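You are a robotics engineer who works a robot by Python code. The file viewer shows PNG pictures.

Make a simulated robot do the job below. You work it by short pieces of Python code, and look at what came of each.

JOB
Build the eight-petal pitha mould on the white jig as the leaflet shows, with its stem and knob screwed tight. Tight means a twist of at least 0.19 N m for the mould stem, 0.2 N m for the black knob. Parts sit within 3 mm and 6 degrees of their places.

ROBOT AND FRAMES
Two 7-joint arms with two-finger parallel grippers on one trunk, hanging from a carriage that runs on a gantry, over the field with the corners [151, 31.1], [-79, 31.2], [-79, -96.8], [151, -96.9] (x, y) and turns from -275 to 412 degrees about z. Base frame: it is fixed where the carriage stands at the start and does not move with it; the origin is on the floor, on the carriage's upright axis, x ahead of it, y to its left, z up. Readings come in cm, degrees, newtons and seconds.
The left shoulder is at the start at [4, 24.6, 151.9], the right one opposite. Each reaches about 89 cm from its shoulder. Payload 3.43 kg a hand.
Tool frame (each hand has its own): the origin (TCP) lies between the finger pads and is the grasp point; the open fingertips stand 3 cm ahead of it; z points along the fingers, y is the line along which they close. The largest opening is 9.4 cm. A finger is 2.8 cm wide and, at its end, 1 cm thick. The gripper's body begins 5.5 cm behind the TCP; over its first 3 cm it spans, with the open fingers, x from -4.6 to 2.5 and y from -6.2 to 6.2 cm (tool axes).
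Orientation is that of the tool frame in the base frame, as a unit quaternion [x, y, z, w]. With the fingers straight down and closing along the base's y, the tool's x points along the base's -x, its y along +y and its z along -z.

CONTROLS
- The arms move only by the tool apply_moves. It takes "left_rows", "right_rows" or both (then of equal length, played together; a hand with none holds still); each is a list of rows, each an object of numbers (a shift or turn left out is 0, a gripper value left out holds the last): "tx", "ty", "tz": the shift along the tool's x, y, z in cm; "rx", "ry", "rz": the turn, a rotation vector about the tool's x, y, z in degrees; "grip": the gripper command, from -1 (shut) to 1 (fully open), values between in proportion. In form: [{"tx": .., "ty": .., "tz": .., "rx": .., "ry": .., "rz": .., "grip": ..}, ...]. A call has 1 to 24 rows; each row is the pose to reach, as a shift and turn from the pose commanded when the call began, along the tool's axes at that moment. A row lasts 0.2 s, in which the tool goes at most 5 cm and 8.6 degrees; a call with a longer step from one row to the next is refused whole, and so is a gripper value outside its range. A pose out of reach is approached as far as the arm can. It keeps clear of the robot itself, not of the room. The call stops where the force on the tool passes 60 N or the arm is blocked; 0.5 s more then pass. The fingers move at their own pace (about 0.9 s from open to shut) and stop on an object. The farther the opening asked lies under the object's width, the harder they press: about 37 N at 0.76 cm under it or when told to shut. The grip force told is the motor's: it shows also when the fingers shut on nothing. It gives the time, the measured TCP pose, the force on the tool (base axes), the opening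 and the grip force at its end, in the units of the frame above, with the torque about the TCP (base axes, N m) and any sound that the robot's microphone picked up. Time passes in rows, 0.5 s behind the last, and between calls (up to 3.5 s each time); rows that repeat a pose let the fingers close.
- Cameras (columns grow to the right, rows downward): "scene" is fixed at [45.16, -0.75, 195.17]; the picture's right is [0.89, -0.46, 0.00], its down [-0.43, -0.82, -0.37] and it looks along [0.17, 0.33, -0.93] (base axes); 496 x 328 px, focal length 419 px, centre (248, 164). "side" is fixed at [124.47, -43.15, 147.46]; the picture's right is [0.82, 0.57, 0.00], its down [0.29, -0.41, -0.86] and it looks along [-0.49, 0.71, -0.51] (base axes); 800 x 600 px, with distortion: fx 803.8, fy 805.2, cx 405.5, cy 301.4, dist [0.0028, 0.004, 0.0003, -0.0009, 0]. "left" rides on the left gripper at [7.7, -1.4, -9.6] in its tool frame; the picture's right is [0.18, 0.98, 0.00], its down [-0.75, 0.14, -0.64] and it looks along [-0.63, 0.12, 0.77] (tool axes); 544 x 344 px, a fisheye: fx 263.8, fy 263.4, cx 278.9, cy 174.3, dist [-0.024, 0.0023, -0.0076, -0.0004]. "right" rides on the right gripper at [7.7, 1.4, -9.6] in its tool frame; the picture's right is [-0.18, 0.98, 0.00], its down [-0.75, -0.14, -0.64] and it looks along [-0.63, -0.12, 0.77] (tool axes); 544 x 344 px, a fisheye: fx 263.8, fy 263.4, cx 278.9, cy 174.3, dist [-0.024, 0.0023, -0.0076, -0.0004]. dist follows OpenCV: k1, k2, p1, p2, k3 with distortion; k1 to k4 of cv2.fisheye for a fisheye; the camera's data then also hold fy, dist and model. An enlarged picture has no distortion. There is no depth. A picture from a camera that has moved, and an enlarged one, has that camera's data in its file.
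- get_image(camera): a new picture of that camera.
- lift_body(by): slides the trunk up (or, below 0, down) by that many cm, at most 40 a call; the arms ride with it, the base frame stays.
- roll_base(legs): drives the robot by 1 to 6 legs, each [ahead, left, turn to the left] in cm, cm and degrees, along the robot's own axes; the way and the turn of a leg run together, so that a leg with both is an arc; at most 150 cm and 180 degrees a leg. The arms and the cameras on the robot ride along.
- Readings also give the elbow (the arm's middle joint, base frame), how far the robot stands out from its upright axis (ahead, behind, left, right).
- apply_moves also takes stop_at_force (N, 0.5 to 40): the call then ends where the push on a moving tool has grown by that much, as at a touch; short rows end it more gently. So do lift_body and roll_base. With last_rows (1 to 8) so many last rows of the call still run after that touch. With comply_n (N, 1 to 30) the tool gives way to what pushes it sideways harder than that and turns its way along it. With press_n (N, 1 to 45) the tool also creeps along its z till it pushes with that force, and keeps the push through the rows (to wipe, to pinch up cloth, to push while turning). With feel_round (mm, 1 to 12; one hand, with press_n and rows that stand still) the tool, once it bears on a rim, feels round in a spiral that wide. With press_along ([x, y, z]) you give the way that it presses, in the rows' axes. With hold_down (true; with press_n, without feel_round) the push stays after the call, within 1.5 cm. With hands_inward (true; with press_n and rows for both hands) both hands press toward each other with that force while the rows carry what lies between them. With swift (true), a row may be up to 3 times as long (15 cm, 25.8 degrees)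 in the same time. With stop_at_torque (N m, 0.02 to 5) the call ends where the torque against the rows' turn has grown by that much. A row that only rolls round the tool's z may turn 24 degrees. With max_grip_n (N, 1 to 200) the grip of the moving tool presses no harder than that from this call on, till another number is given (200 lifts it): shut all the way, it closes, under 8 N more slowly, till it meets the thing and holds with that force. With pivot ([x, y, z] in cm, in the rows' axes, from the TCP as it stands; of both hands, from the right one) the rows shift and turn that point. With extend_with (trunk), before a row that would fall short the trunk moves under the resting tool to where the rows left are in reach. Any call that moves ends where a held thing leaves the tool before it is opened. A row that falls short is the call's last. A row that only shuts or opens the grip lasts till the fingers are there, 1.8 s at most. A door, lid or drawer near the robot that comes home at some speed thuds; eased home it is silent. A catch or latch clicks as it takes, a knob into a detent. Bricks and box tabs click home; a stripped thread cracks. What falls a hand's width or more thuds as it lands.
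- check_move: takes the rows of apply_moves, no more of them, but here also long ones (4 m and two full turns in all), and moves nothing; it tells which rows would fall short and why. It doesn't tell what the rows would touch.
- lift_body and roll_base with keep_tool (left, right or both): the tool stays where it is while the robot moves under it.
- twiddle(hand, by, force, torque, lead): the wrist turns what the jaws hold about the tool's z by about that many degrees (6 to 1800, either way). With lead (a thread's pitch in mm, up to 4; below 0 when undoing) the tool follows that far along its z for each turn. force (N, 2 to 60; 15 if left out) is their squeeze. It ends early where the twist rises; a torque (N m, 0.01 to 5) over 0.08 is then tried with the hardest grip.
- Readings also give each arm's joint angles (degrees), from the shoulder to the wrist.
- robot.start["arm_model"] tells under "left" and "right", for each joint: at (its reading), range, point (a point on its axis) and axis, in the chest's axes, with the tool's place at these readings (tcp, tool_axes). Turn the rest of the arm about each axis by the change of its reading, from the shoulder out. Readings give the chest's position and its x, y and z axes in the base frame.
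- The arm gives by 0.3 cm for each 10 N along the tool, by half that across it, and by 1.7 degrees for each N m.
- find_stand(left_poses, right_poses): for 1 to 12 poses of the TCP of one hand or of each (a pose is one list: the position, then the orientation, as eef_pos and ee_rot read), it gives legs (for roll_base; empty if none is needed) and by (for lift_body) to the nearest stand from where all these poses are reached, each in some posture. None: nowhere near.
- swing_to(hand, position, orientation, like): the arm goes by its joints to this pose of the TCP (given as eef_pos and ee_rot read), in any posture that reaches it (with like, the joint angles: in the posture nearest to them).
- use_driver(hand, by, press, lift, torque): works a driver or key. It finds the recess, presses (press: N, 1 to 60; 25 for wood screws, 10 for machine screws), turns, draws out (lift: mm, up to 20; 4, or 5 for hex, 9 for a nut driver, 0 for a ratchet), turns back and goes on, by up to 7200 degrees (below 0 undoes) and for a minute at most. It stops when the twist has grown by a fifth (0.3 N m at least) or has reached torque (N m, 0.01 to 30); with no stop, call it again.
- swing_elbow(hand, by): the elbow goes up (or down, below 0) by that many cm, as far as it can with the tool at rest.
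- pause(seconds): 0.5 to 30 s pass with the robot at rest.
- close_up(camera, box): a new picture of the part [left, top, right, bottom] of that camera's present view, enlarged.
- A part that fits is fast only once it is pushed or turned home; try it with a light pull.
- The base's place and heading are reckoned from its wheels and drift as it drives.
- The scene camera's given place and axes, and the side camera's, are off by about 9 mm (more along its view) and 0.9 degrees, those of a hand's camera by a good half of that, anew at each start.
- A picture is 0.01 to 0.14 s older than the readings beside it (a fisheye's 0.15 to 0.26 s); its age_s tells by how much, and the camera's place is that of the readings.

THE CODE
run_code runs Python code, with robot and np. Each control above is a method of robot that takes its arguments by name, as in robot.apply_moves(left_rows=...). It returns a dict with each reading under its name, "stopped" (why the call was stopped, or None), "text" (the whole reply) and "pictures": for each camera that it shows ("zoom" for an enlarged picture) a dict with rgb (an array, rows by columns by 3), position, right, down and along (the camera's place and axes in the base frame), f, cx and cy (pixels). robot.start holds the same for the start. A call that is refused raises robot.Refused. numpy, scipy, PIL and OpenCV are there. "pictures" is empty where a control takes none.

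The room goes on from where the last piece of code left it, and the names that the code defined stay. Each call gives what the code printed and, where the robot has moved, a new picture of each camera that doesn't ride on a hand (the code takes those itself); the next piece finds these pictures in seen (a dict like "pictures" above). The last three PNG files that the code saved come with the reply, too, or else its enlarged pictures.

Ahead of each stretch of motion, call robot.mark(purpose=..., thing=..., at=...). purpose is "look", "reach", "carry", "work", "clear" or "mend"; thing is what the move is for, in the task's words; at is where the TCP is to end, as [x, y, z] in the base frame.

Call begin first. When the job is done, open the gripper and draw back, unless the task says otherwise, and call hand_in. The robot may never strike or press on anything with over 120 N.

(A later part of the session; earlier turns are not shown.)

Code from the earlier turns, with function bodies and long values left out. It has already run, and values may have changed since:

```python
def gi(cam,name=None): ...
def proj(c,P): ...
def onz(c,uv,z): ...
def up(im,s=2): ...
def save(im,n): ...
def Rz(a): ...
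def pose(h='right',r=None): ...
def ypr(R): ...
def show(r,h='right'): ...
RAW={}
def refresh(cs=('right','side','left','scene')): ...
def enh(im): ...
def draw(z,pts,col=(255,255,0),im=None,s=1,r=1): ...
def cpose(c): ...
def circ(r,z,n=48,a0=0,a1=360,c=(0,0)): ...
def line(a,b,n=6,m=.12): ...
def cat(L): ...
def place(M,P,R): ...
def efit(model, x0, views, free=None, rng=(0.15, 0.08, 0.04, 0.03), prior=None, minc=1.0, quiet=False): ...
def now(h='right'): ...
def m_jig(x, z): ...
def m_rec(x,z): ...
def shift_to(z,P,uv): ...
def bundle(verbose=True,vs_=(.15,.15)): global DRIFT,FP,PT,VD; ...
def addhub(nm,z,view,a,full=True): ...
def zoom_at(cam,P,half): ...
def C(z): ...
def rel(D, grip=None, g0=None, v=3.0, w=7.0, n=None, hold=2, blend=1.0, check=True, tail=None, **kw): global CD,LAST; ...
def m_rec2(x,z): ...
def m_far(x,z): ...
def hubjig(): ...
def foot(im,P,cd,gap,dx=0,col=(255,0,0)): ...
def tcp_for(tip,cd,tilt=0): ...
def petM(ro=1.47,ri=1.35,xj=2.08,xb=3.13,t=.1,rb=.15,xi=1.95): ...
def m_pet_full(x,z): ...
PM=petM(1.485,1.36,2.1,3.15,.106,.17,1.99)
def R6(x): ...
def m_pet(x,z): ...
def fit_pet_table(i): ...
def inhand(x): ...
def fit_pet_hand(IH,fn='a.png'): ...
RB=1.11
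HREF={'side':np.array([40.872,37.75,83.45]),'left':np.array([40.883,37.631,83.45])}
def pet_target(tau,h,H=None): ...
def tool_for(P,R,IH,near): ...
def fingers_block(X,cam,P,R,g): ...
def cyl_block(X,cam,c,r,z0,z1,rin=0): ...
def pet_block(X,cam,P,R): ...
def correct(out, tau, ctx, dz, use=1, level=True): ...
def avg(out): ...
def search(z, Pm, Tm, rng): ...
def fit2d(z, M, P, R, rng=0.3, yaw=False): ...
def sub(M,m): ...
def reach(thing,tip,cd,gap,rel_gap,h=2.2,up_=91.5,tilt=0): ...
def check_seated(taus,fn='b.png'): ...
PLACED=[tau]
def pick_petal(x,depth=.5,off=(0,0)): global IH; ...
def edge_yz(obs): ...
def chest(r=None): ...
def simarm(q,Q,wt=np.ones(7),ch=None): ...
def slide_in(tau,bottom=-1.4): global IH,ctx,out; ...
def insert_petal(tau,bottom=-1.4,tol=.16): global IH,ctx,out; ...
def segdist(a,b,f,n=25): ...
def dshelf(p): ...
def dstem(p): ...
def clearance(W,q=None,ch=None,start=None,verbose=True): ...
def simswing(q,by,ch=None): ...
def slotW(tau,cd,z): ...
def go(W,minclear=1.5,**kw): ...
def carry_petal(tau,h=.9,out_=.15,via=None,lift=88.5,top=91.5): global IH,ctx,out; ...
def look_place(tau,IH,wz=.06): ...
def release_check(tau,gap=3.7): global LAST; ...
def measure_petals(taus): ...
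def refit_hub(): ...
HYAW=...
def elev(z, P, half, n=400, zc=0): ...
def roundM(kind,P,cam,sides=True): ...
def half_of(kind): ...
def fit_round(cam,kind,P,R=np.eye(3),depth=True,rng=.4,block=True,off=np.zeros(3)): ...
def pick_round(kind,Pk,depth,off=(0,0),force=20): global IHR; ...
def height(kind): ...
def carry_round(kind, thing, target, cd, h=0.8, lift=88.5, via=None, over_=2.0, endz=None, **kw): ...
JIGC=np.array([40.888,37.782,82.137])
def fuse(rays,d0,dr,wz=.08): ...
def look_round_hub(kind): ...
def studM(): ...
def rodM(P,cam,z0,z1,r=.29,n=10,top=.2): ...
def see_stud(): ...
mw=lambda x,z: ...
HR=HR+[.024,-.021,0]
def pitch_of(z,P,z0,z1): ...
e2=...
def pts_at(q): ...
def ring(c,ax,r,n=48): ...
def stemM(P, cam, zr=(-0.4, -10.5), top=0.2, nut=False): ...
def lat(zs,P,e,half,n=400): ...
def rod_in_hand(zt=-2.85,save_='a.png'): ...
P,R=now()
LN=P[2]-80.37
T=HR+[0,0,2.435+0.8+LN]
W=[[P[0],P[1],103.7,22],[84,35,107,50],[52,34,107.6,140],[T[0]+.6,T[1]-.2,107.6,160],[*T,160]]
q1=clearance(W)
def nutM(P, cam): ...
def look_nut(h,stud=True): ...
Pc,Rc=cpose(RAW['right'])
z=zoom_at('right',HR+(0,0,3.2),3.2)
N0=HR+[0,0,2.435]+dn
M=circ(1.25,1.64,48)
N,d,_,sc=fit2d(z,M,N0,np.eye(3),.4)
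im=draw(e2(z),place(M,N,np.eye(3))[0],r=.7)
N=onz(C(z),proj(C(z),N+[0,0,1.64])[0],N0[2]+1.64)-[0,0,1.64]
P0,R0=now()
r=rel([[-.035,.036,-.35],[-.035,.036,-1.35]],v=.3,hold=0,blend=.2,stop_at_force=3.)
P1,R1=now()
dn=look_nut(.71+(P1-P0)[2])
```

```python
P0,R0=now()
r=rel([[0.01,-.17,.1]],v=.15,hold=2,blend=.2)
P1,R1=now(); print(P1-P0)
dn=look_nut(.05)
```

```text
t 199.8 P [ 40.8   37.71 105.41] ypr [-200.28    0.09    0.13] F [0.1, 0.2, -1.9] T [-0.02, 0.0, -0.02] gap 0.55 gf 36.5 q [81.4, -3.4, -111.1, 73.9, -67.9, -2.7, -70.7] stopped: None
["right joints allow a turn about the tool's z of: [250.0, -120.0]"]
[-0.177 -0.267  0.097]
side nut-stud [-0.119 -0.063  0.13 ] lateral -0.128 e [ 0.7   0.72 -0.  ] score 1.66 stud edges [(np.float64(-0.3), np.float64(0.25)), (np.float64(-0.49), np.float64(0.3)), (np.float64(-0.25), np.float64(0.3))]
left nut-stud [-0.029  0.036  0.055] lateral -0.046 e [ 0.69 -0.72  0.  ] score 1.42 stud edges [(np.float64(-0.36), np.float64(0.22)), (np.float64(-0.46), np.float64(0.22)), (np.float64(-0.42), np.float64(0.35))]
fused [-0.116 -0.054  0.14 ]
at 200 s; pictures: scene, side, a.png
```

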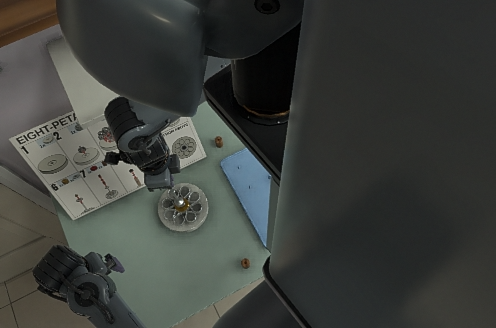

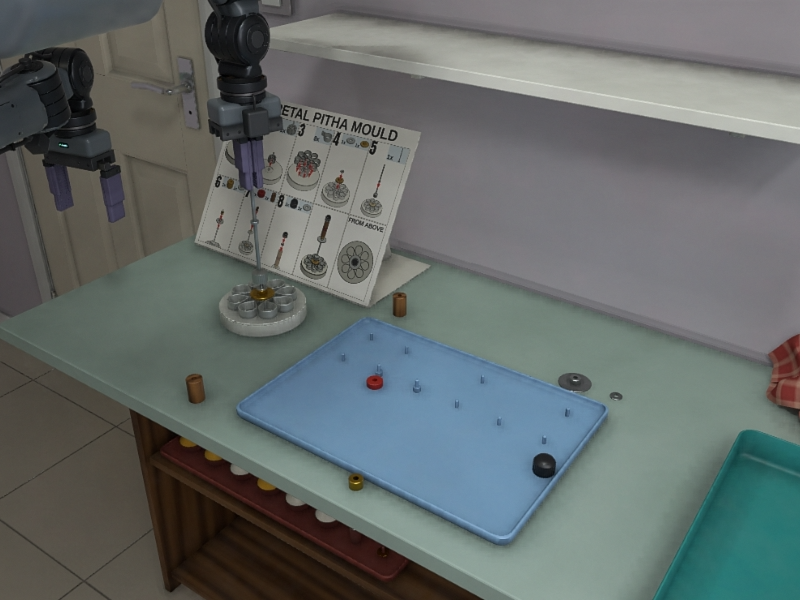

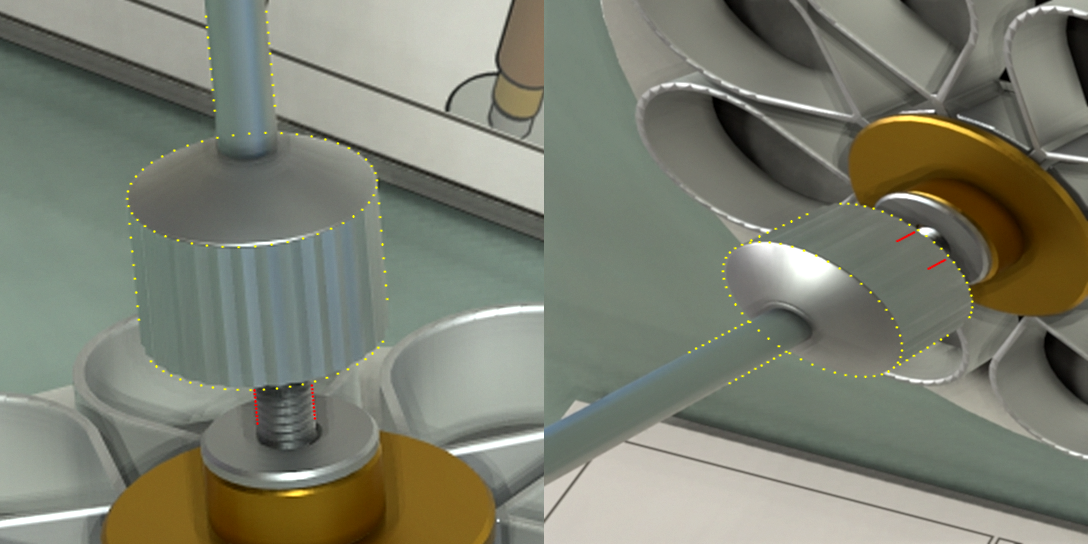

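```python
P0,R0=now()
r=rel([[.09,0.0,-.08],[.09,0.0,-.6]],v=.15,hold=0,blend=.1,stop_at_force=3.)
P1,R1=now(); print(P1-P0)
dn=look_nut(.14+(P1-P0)[2])
```

```text
t 201.4 P [ 41.22  37.63 104.94] ypr [-200.28    0.11    0.02] F [-1.4, 0.5, -1.5] T [-0.01, -0.02, -0.02] gap 0.55 gf 36.9 q [80.8, -3.4, -111.5, 73.5, -67.3, -3.0, -71.0] stopped: None
["right joints allow a turn about the tool's z of: [250.0, -120.0]"]
[ 0.215 -0.03  -0.536]
side nut-stud [ 0.011 -0.055 -0.485] lateral -0.032 e [ 0.7   0.72 -0.  ] score 1.45 stud edges [(np.float64(-0.43), np.float64(0.41)), (np.float64(-0.44), np.float64(0.4)), (np.float64(-0.43), np.float64(0.41))]
left nut-stud [-0.006 -0.025 -0.422] lateral 0.014 e [ 0.69 -0.72  0.  ] score 1.61 stud edges [(np.float64(-0.34), np.float64(0.26)), (np.float64(-0.37), np.float64(0.28)), (np.float64(-0.37), np.float64(0.38))]
fused [ 0.01  -0.028 -0.467]
at 201 s; pictures: scene, side, a.png
```

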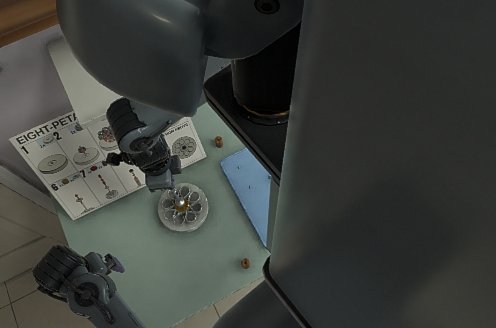

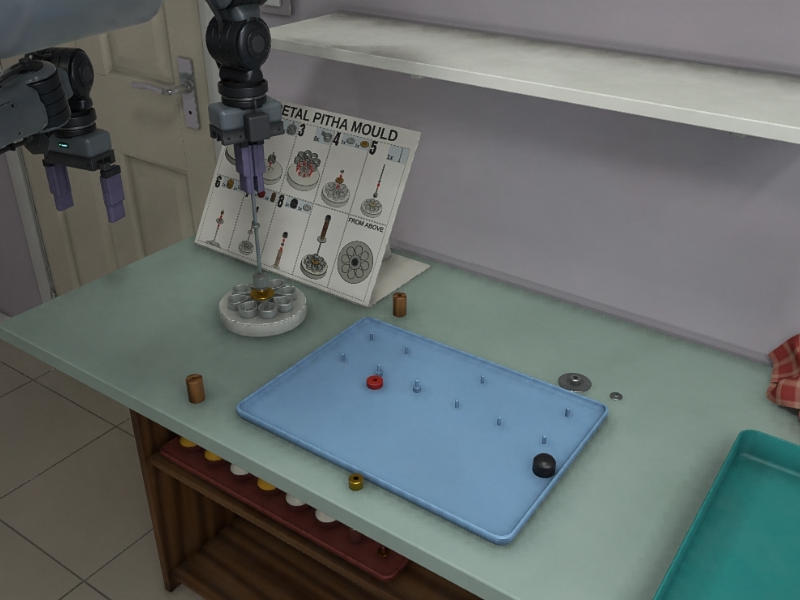

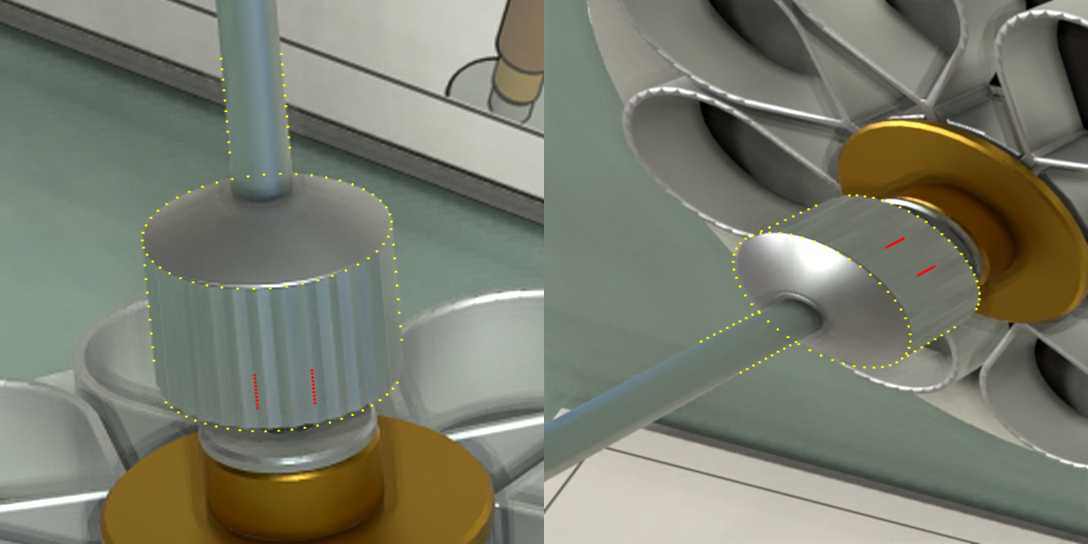

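```python
P0,R0=now()
r=rel([[0,0.0,-.6]],v=.15,hold=0,blend=.1,stop_at_force=3.)
P1,R1=now(); print(P1-P0)
dn=look_nut(-.467+(P1-P0)[2])
```

```text
t 202.8 P [ 41.06  37.71 104.69] ypr [-200.28   -0.02    0.11] F [0.8, 0.2, 1.1] T [0.03, -0.04, -0.01] gap 0.55 gf 36.9 q [80.7, -3.5, -111.6, 73.2, -67.2, -2.9, -71.2] stopped: stopped in row 4 (right hand): the force on the tool changed by as much as was asked; the commanded pose now lies on the row's line, as far along as the tool got
["right joints allow a turn about the tool's z of: [250.0, -120.0]", "stopped in row 4 (right hand): the force on the tool changed by as much as was asked; the commanded pose now lies on the row's line, as far along as the tool got"]
[ 0.016  0.113 -0.315]
side nut-stud [-0.047  0.02  -0.692] lateral -0.018 e [ 0.7   0.72 -0.  ] score 1.53 stud edges [(np.float64(-0.43), np.float64(0.41)), (np.float64(-0.42), np.float64(0.42)), (np.float64(-0.42), np.float64(0.41))]
left nut-stud [ 0.095  0.044 -0.661] lateral 0.034 e [ 0.69 -0.72  0.  ] score 1.73 stud edges [(np.float64(-0.34), np.float64(0.4)), (np.float64(-0.45), np.float64(0.4)), (np.float64(-0.33), np.float64(0.41))]
fused [ 0.033 -0.031 -0.617]
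at 203 s; pictures: scene, side, a.png
```

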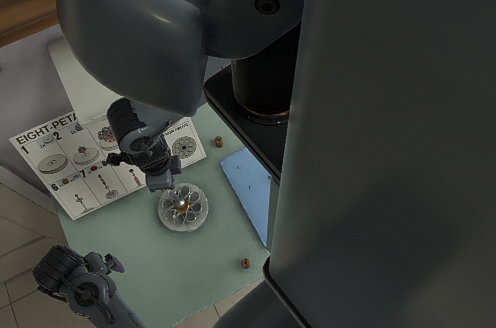

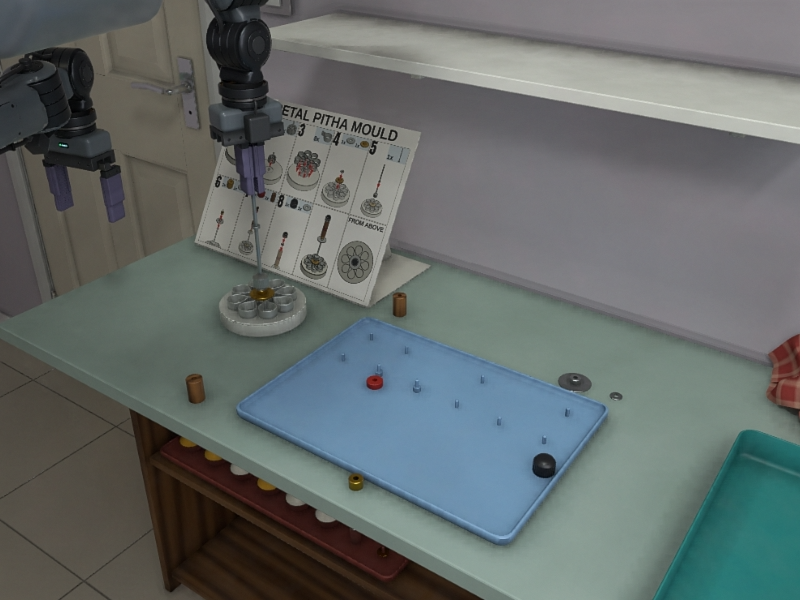

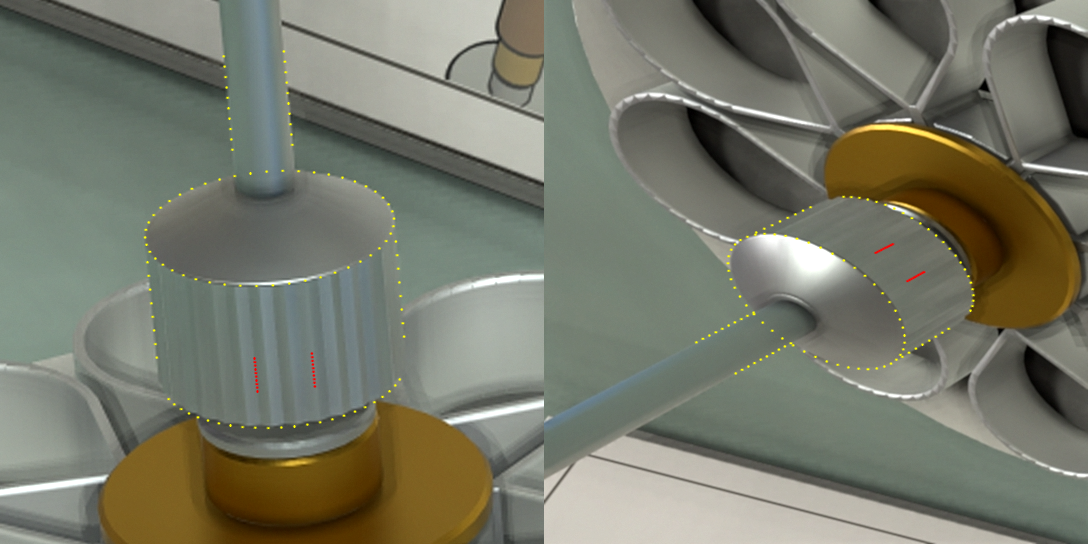

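```python
def rollrows(total,step=20,hold=0):
    n=int(np.ceil(abs(total)/step+2)); k=np.arange(n)+.5; sp=np.minimum(1,np.minimum((k+.3)/2.,(n-k+.1)/2.2)); u=np.cumsum(sp)/sp.sum()*total
    rows=[{'rz':round(float(a),2)} for a in u]; return rows+[rows[-1]]*hold
rows=rollrows(232,20,1); print([r_['rz'] for r_ in rows]); t=robot.check_move(right_rows=rows)['text']; print(t)
if 'short' not in t:
    P0,R0=now()
    robot.mark(purpose='work',thing='mould stem',at=[41.1,37.8,104.4])
    LAST=robot.apply_moves(right_rows=rows,press_n=4,stop_at_torque=.15); show(LAST); print(LAST['text'].split('\n')[-4:], LAST['right_elbow'])
    CD=ypr(pose()[1])[0]
    P1,R1=now(); print(P1-P0)
    dn=look_nut(-.7)
```

```text
[7.54, 24.52, 43.38, 62.24, 81.11, 99.97, 118.83, 137.69, 156.55, 175.41, 194.28, 213.14, 226.86, 232.0, 232.0]
every row is in reach
t 206.0 P [ 41.02  37.77 104.66] ypr [-72.18  -0.03  -0.16] F [-0.3, -0.2, 3.9] T [-0.02, -0.05, -0.03] gap 0.55 gf 36.6 q [63.0, -1.0, -83.1, 66.4, -85.0, -27.4, 147.4] stopped: None
['robot x, y, heading: [54.7, -5.22, 100.9]', 'stands out: [54.5, 9.4, 37.3, 30.4]', 'chest position: [54.66, -5.1, 149.24]', 'chest axes: [[-0.1855, 0.9826, 0.0001], [-0.9826, -0.1855, 0.0001], [0.0001, -0.0001, 1.0]]'] [68.99, 32.65, 134.38]
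[-0.026 -0.054  0.08 ]
side nut-stud [ 0.002 -0.005 -0.71 ] lateral -0.002 e [ 0.7   0.72 -0.  ] score 1.45 stud edges [(np.float64(-0.31), np.float64(0.44)), (np.float64(-0.31), np.float64(0.43)), (np.float64(-0.31), np.float64(0.43))]
left nut-stud [ 0.012 -0.005 -0.694] lateral 0.012 e [ 0.69 -0.72  0.  ] score 1.69 stud edges [(np.float64(-0.2), np.float64(0.43)), (np.float64(-0.21), np.float64(0.43)), (np.float64(-0.2), np.float64(0.43))]
fused [ 0.012 -0.009 -0.699]
at 206 s; pictures: scene, side, a.png
```

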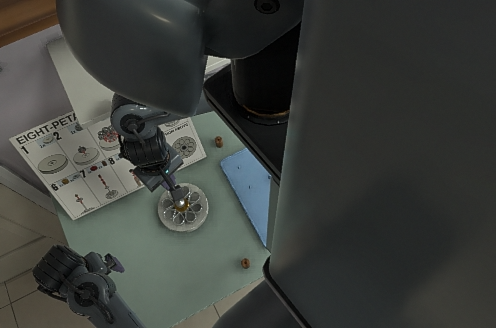

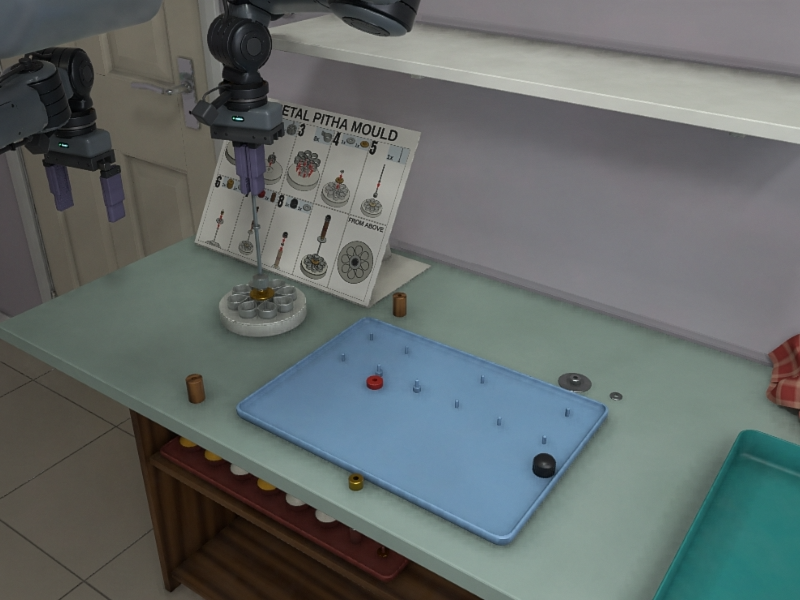

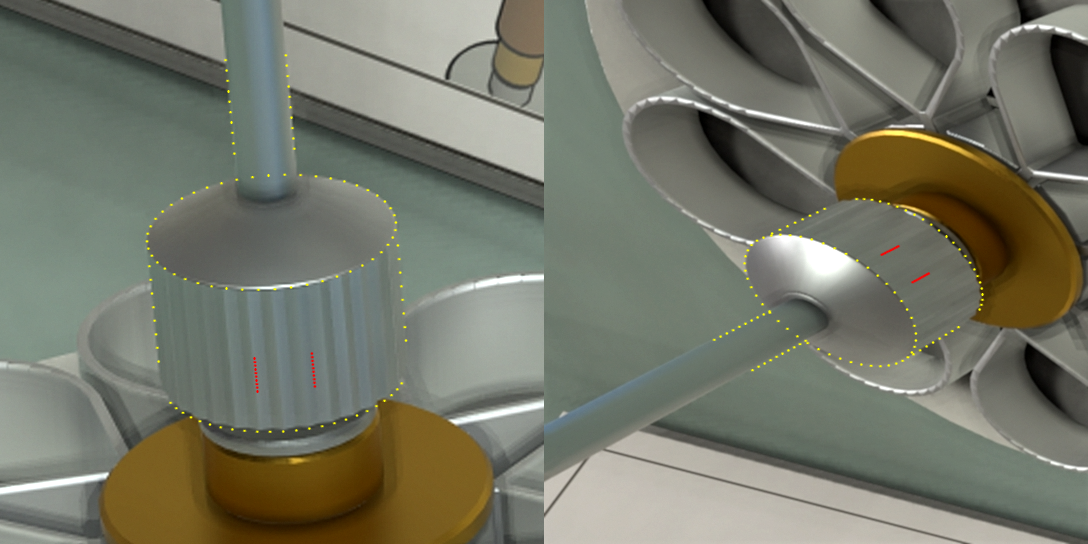

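```python
def jig_view(cn='right',save_=None):
    J0=np.array(JIGC); jz=zoom_at(cn,J0+(0,0,.5),7.6); M=circ(6.99,0,120); X=place(M,J0,np.eye(3))[0]; cm=C(jz)['position']
    Pc,Rc=cpose(RAW['right'])
    M=sub(M,~(fingers_block(X,cm,Pc,Rc,LAST['right_finger_gap'])|cyl_block(X,cm,HR,5.8,HR[2]-1.2,HR[2]+.15))); J=fit2d(jz,M,J0,np.eye(3),.6)[0]
    if cn!='side': J=efit(lambda x,z_:place(M,x,np.eye(3)),J,[jz],rng=(.1,.06,.05))
    H=J+HREF['side']-JIGC; im=draw(e2(jz),place(M,J,np.eye(3))[0],r=.7)
    for t in PLACED:
        P,R=pet_target(t,-1.33,H); im=draw(jz,place(PM,P,R)[0][::2],im=im,r=.6,col=(255,0,0))
    if save_: save(up(im,2),save_)
    return J
refresh()
print(jig_view('right','a.png')); print(jig_view('left','c.png'))
m=measure_petals(PLACED)
```

```text
fit [41.082 37.634 82.403] sd [0.006 0.01  0.02 ] n [82] med 0.15 inl 0.98
[41.082 37.634 82.403]
fit [40.926 37.509 82.193] sd [0.021 0.015 0.028] n [82] med 0.24 inl 1.0
[40.926 37.509 82.193]
slot -81 ring off (inward, lateral) [0.07 0.  ] yaw 2.1 score 1.5
slot 9 ring off (inward, lateral) [ 0.13 -0.03] yaw 0.7 score 2.01
slot 99 ring off (inward, lateral) [-0.06 -0.17] yaw 3.6 score 2.04
slot 189 ring off (inward, lateral) [-0.03  0.2 ] yaw -2.1 score 2.16
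slot -36 ring off (inward, lateral) [ 0.05 -0.04] yaw 2.5 score 0.57
slot 54 ring off (inward, lateral) [ 0.06 -0.1 ] yaw 4.3 score 1.87
slot 234 ring off (inward, lateral) [0.11 0.11] yaw -0.6 score 1.81
slot 144 ring off (inward, lateral) [ 0.02 -0.  ] yaw 0.4 score 1.35
at 206 s; pictures: a.png, c.png, b.png
```

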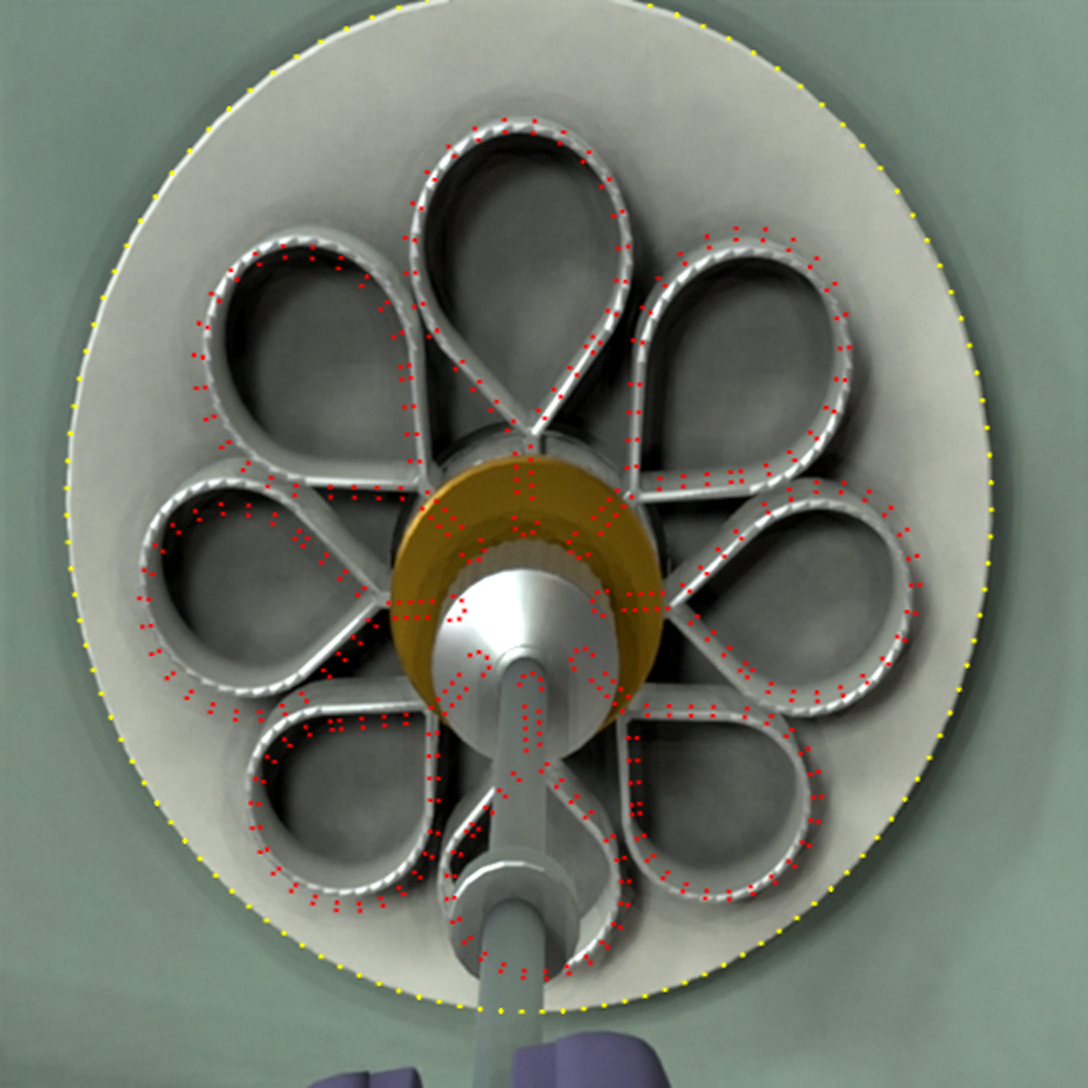

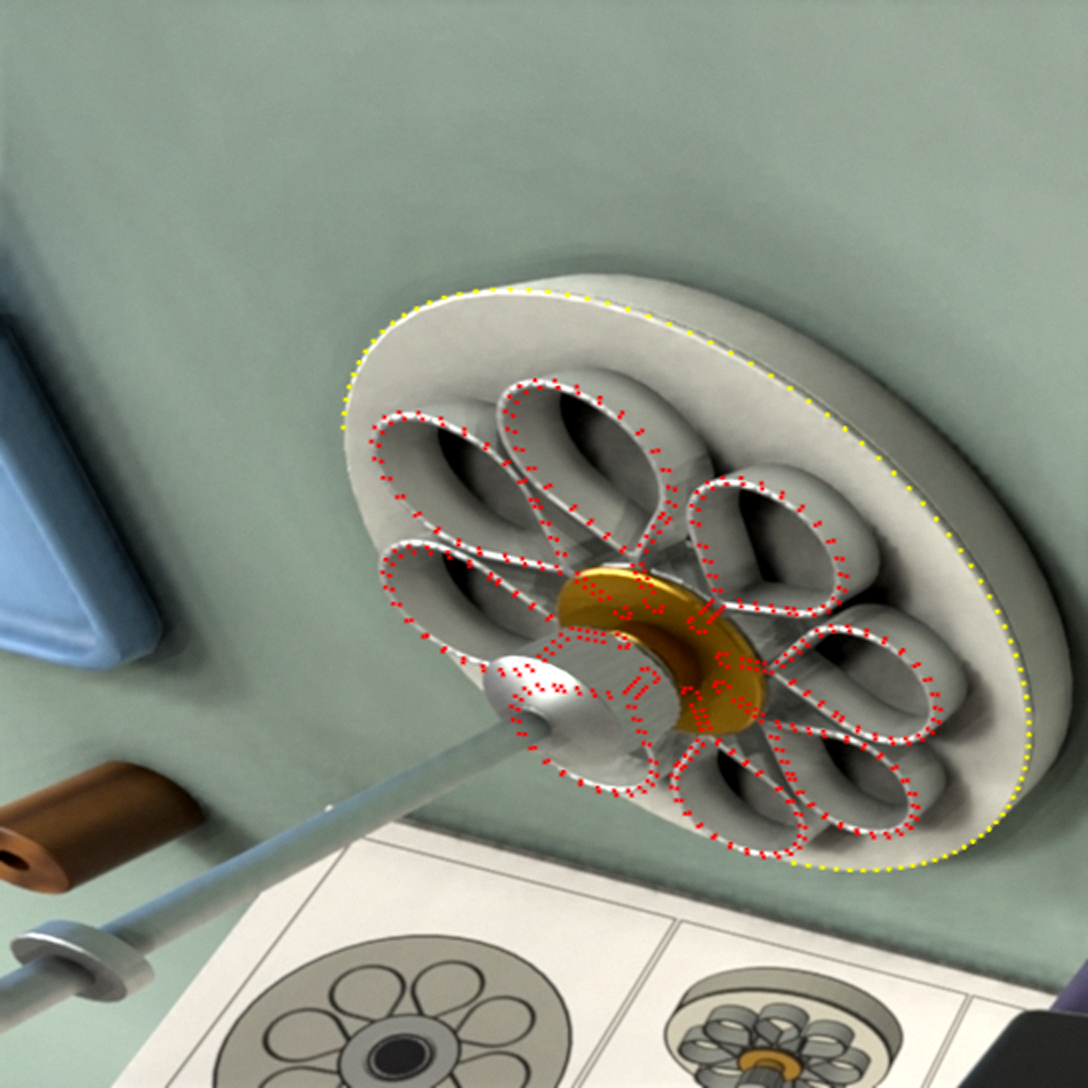

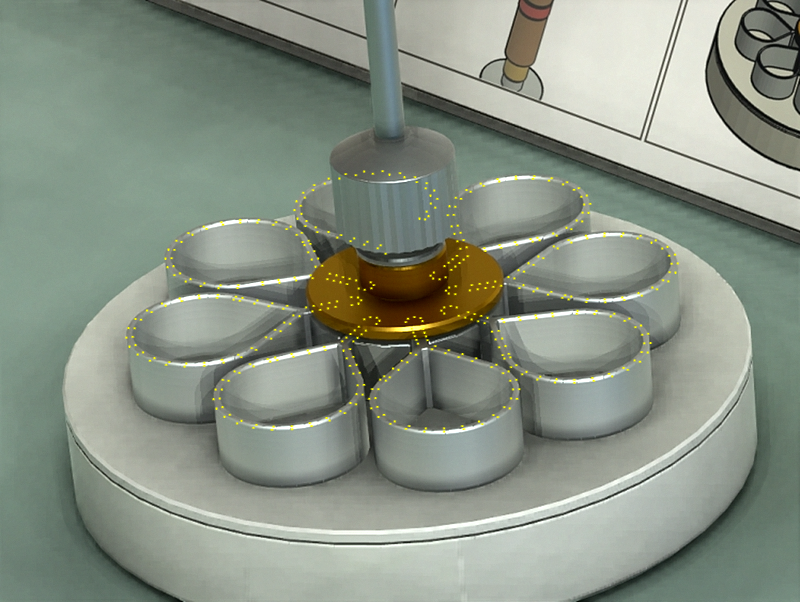

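```python
def top_petals(taus=None,verbose=True,name='a.png'):
    RAW['right']=gi('right'); J=jig_view('right'); H=J+HREF['side']-JIGC; Pc,Rc=cpose(RAW['right']); out_={}
    zA=zoom_at('right',H,6.4); im=e2(zA)['rgb'].copy()
    for t in (taus or sorted(PLACED)):
        P,R=pet_target(t,-1.33,H); z=zoom_at('right',P+R@[.6,0,0],2.6); X=place(PM,P,R)[0]; cm=C(z)['position']
        blk=cyl_block(X,cm,H,2.1,H[2]-.2,H[2]+.4)|cyl_block(X,cm,H,1.3,H[2],H[2]+3.8)|cyl_block(X,cm,H,.36,H[2],H[2]+24)|cyl_block(X,cm,H,.7,H[2]+11.6,H[2]+12.4)|fingers_block(X,cm,Pc,Rc,LAST['right_finger_gap'])|(PM[0][:,0]>2.3)
        Pm=sub(PM,~blk)
        if len(Pm[0])<40: continue
        mod=lambda x,z_:place(Pm,x[:3],Rz(x[3])); best=None
        for dy in(-6,-4.5,-3,-1.5,0,1.5,3):
            R1=Rz(dy)@R; P1=P+R@[2.6,0,0]-R1@[2.6,0,0]; Pm_,Tm_=place(Pm,P1,R1); sh,sc=search(z,Pm_,Tm_,.15)
            if best is None or sc>best[0]: best=(sc,P1,R1,dy)
        P1=fit2d(z,Pm,best[1],best[2],.15)[0]; c=C(z); P1=onz(c,proj(c,P1)[0],P[2])
        x=efit(mod,[*P1,t+best[3]],[z],free=[0,1,3],rng=(.04,.03),quiet=True); e=R.T@(x[:3]-P); nk=R.T@(x[:3]+Rz(x[3])@[2.35,0,0]-P)-[2.35,0,0]
        if verbose: print('slot',round(t),'ring',e[:2].round(2),'neck',nk[:2].round(2),'yaw',round(x[3]-t,1),'score',round(best[0],2),len(Pm[0]))
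        out_[t]=(e[:2],nk[:2],x[3]-t); im=draw(zA,mod(x,0)[0][::2],im=im,r=.6)
    save(up(im,2),name); return out_
tp=top_petals(); print(RB,HYAW)
save(up(enh(zoom_at('right',HR+(0,-1.5,0),2.6)['rgb']),2),'b.png')
save(enh(zoom_at('side',HREF['side'],3.2)['rgb']),'c.png')
```

```text
fit [41.082 37.635 82.403] sd [0.006 0.01  0.02 ] n [82] med 0.15 inl 0.98
slot -81 ring [0.01 0.14] neck [0.01 0.13] yaw -0.3 score 1.92 98
slot -36 ring [0.07 0.15] neck [0.07 0.14] yaw -0.3 score 3.0 104
slot 9 ring [0.09 0.21] neck [0.09 0.16] yaw -1.3 score 2.85 104
slot 54 ring [0.09 0.18] neck [0.09 0.14] yaw -0.8 score 3.02 104
slot 99 ring [0.02 0.06] neck [0.01 0.11] yaw 1.3 score 3.36 104
slot 144 ring [0.01 0.18] neck [0.01 0.13] yaw -1.2 score 2.98 104
slot 189 ring [0.03 0.34] neck [0.02 0.14] yaw -4.9 score 3.09 104
slot 234 ring [0.11 0.22] neck [0.11 0.11] yaw -2.7 score 3.16 104
1.11 54.213950262839006
at 206 s; pictures: a.png, b.png, c.png
```

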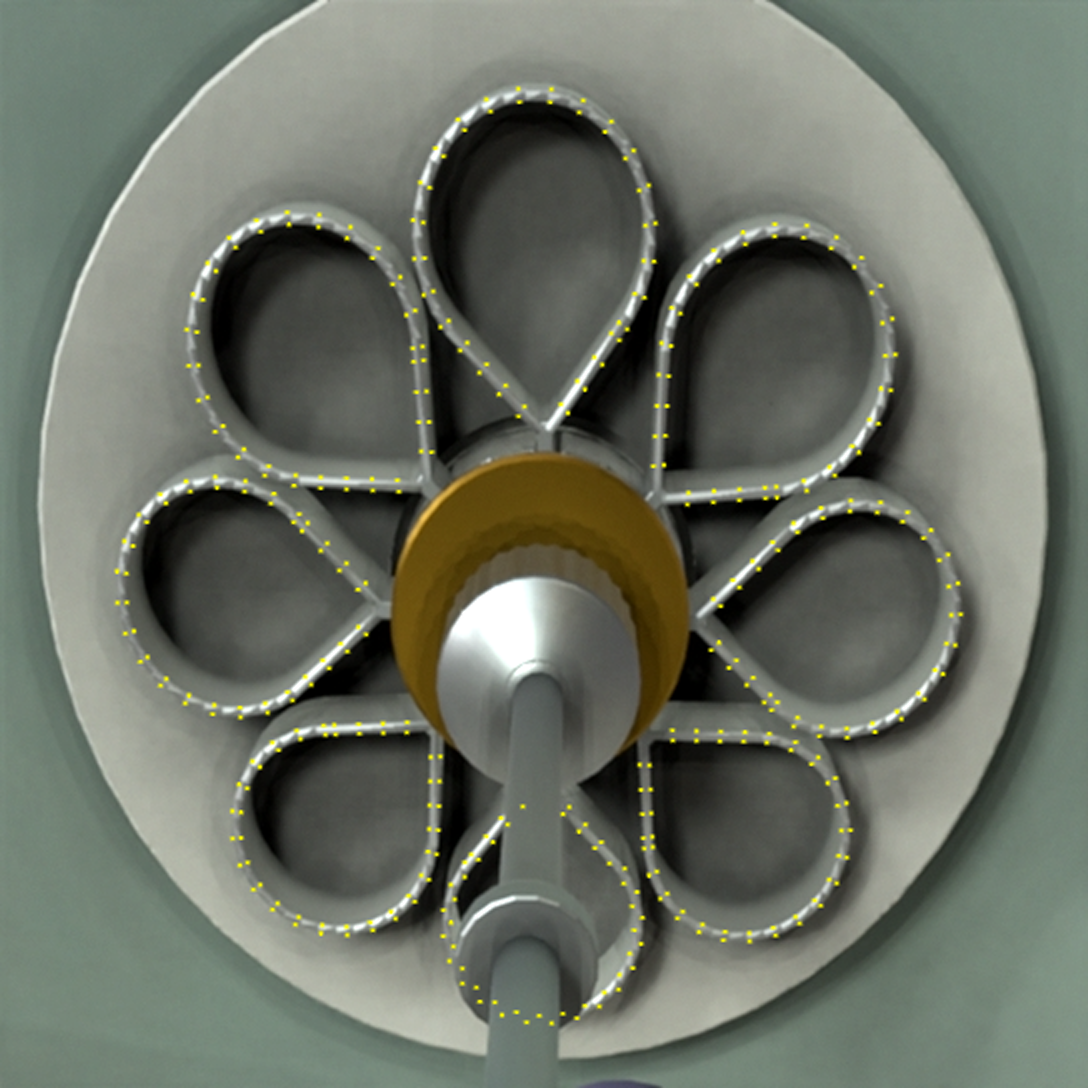

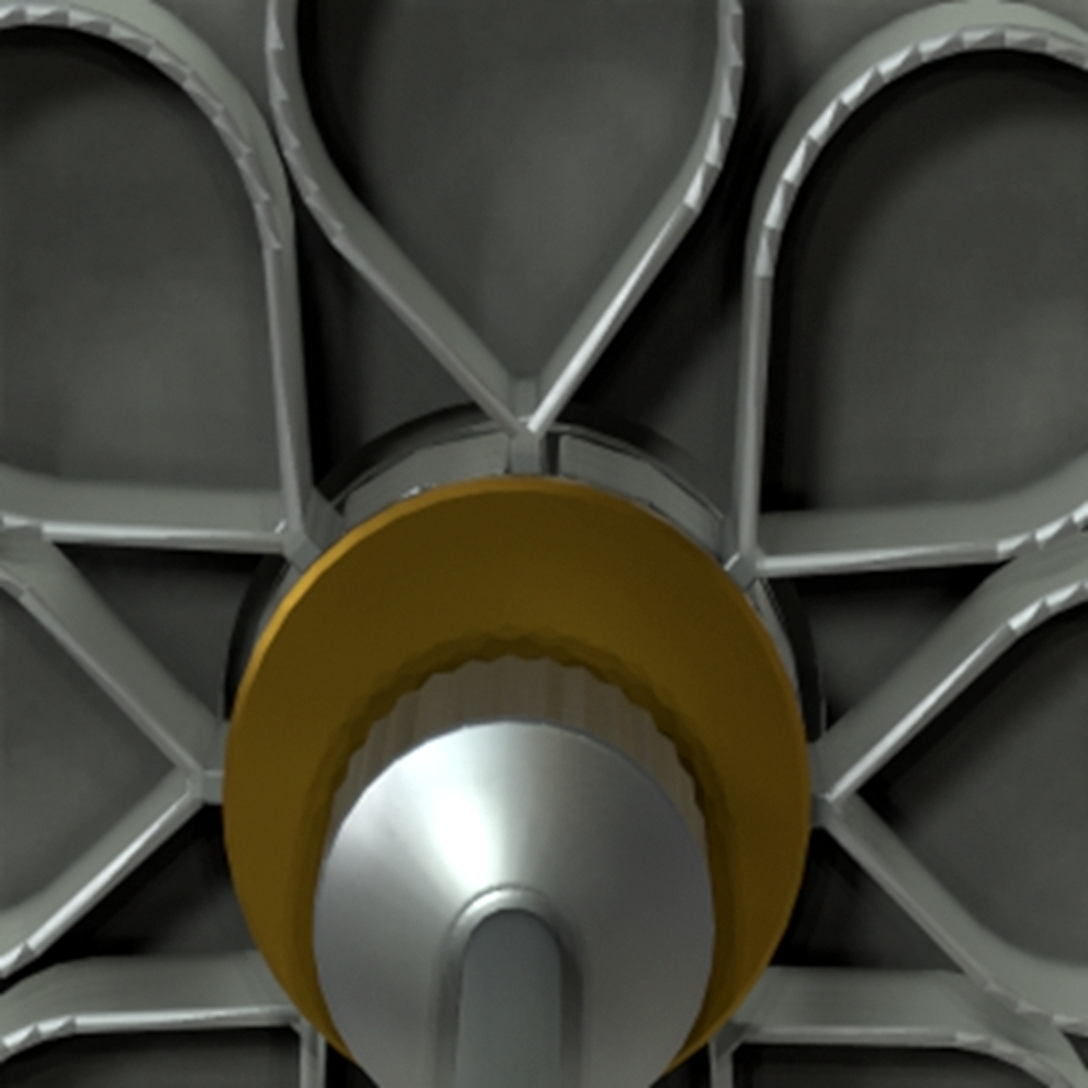

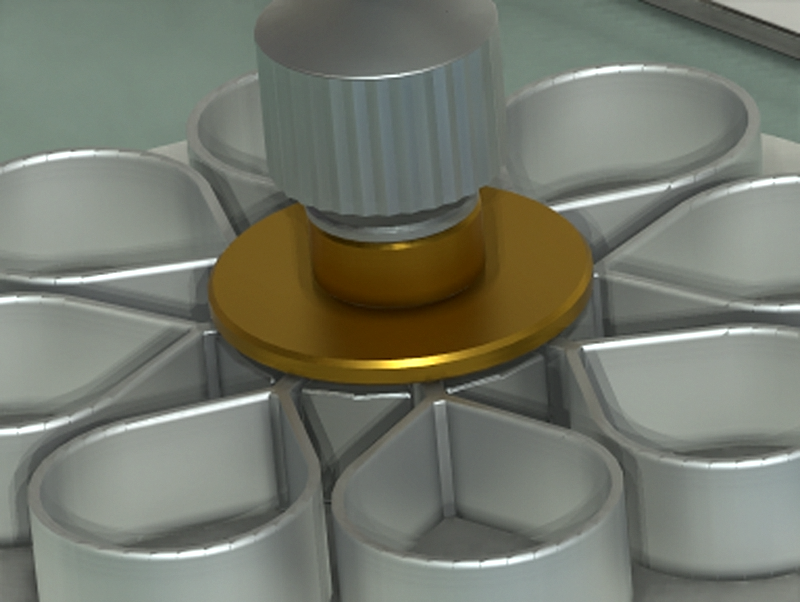

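```python
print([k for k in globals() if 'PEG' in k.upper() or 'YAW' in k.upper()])
robot.mark(purpose='work',thing='mould stem',at=[41.05,37.75,104.3])
LAST=robot.twiddle(hand='right',by=1400,force=20,torque=.28,lead=1.0); show(LAST)
print([l for l in LAST['text'].split('\n') if not l.startswith(('clock','left_','right_','trunk','robot x','stands','chest'))], LAST['right_elbow'],LAST['chest position'])
CD=ypr(pose()[1])[0]
dn=look_nut(-.93)
m=measure_petals(PLACED)
```

```text
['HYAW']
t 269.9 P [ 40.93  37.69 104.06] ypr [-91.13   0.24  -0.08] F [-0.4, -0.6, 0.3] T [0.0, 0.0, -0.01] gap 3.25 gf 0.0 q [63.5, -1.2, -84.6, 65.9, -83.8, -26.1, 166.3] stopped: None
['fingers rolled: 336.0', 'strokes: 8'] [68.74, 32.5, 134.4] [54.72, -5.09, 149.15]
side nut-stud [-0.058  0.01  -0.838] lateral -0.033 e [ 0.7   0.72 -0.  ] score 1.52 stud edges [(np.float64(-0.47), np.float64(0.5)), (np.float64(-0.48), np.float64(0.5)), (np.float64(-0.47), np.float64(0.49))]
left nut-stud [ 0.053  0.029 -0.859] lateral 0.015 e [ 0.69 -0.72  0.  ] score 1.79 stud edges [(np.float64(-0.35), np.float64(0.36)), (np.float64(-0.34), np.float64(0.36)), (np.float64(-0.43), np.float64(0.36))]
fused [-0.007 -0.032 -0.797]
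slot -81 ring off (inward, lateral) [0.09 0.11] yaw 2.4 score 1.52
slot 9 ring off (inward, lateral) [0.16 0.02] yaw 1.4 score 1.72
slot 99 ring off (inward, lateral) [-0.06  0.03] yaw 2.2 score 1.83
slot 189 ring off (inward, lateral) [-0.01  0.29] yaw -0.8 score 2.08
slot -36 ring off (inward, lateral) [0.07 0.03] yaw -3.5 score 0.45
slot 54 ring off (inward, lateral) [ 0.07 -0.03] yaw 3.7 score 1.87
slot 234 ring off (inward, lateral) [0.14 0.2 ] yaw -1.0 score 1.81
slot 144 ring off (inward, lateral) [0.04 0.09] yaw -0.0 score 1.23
at 270 s; pictures: scene, side, a.png, b.png
```

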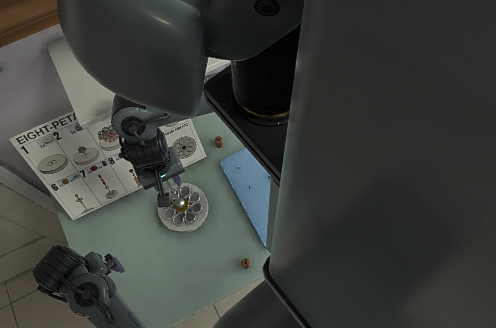

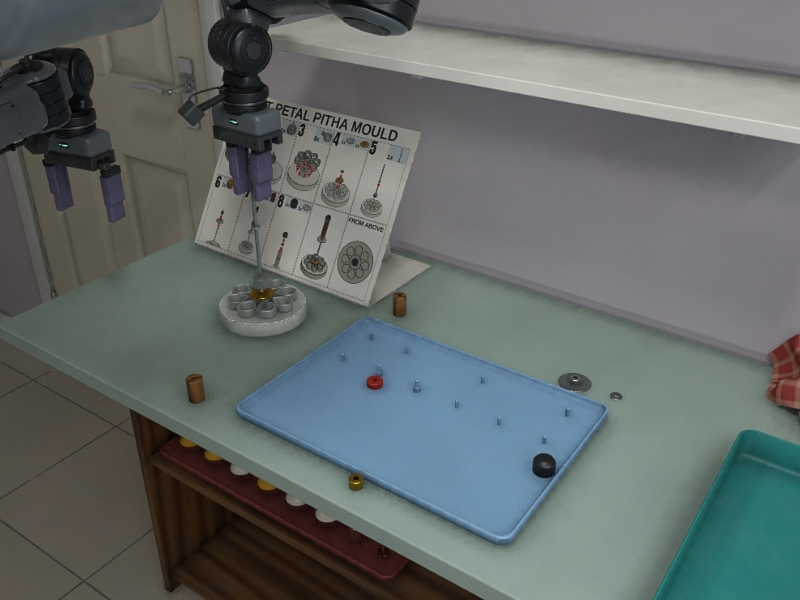

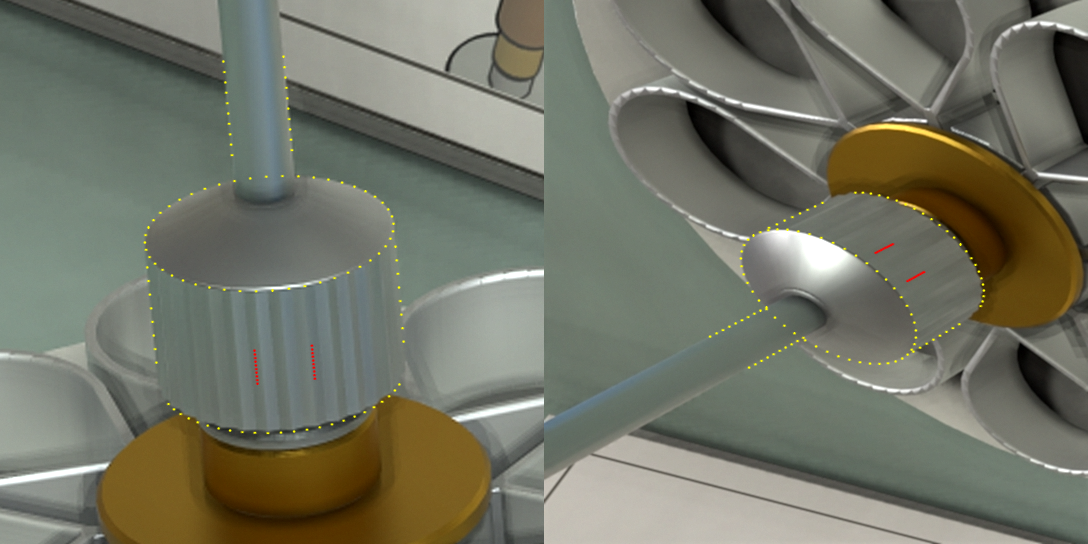

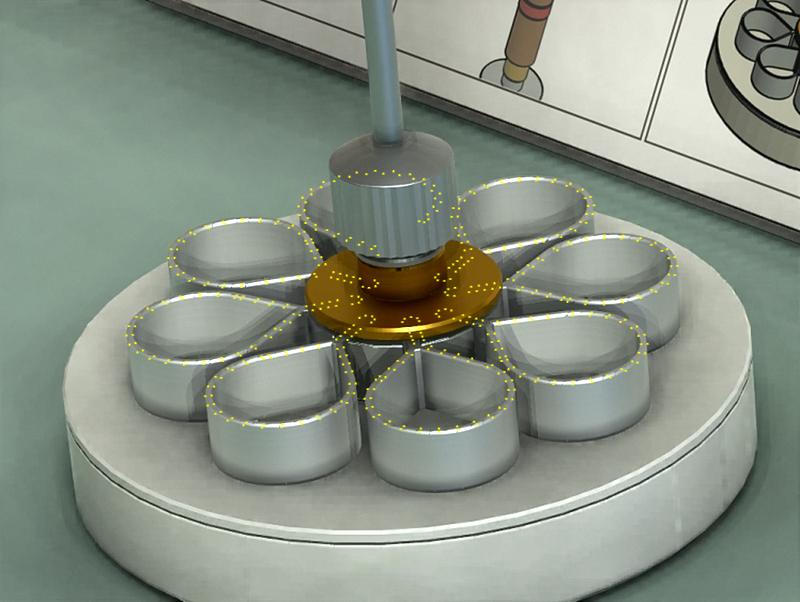

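```python
print(LAST['text'])
tp=top_petals()
save(enh(zoom_at('side',HREF['side']+(0,0,.8),2.6)['rgb']),'b.png')
Pc,Rc=cpose(RAW['right']); print(Pc,ypr(Rc))
save(enh(zoom_at('right',Pc,4.5)['rgb']),'c.png')
```

```text
clock: 269.9
left_eef_pos: [17.16, 25.55, 99.39]
left_ee_rot: [0.77, -0.638, -0.001, 0.0]
left_contact_force: [0.6, -0.4, 0.6]
left_mean force: [-0.29, -0.03, 0.12]
left_wrist_torque: [0.04, -0.02, 0.04]
left_finger_gap: 9.38
left_gripper_force: 0.1
left_joint angles: [-9.6, 0.4, 7.6, 109.5, 9.4, -100.2, -16.6]
left_elbow: [29.46, -8.44, 115.14]
right_eef_pos: [40.93, 37.69, 104.06]
right_ee_rot: [-0.7, 0.714, -0.001, -0.002]
right_contact_force: [-0.4, -0.6, 0.3]
right_mean force: [0.08, -0.08, -0.12]
right_wrist_torque: [0.0, 0.0, -0.01]
right_finger_gap: 3.25
right_gripper_force: 0.0
right_joint angles: [63.5, -1.2, -84.6, 65.9, -83.8, -26.1, 166.3]
right_elbow: [68.74, 32.5, 134.4]
trunk travel left (down, up): [-64.5, 13.6]
robot x, y, heading: [54.7, -5.22, 100.9]
stands out: [54.3, 9.4, 37.3, 30.5]
chest position: [54.72, -5.09, 149.15]
chest axes: [[-0.1855, 0.9826, 0.0], [-0.9826, -0.1855, 0.0], [0.0, 0.0, 1.0]]
fingers rolled: 336.0
strokes: 8
fit [41.095 37.627 82.344] sd [0.004 0.004 0.014] n [116] med 0.21 inl 1.0
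slot -81 ring [0.03 0.06] neck [0.03 0.16] yaw 2.4 score 1.93 100
slot -36 ring [0.09 0.05] neck [0.08 0.16] yaw 2.7 score 2.74 104
slot 9 ring [0.11 0.09] neck [0.11 0.18] yaw 2.2 score 2.76 104
slot 54 ring [0.11 0.06] neck [0.11 0.14] yaw 1.9 score 3.0 104
slot 99 ring [0.03 0.07] neck [0.02 0.16] yaw 2.1 score 3.25 104
slot 144 ring [0.03 0.07] neck [0.02 0.2 ] yaw 3.1 score 2.75 104
slot 189 ring [0.04 0.22] neck [0.04 0.2 ] yaw -0.5 score 2.81 104
slot 234 ring [0.13 0.11] neck [0.13 0.19] yaw 2.0 score 2.16 100
[ 41.085  37.682 104.029] [-91.229   0.389   0.013]
at 270 s; pictures: a.png, b.png, c.png
```

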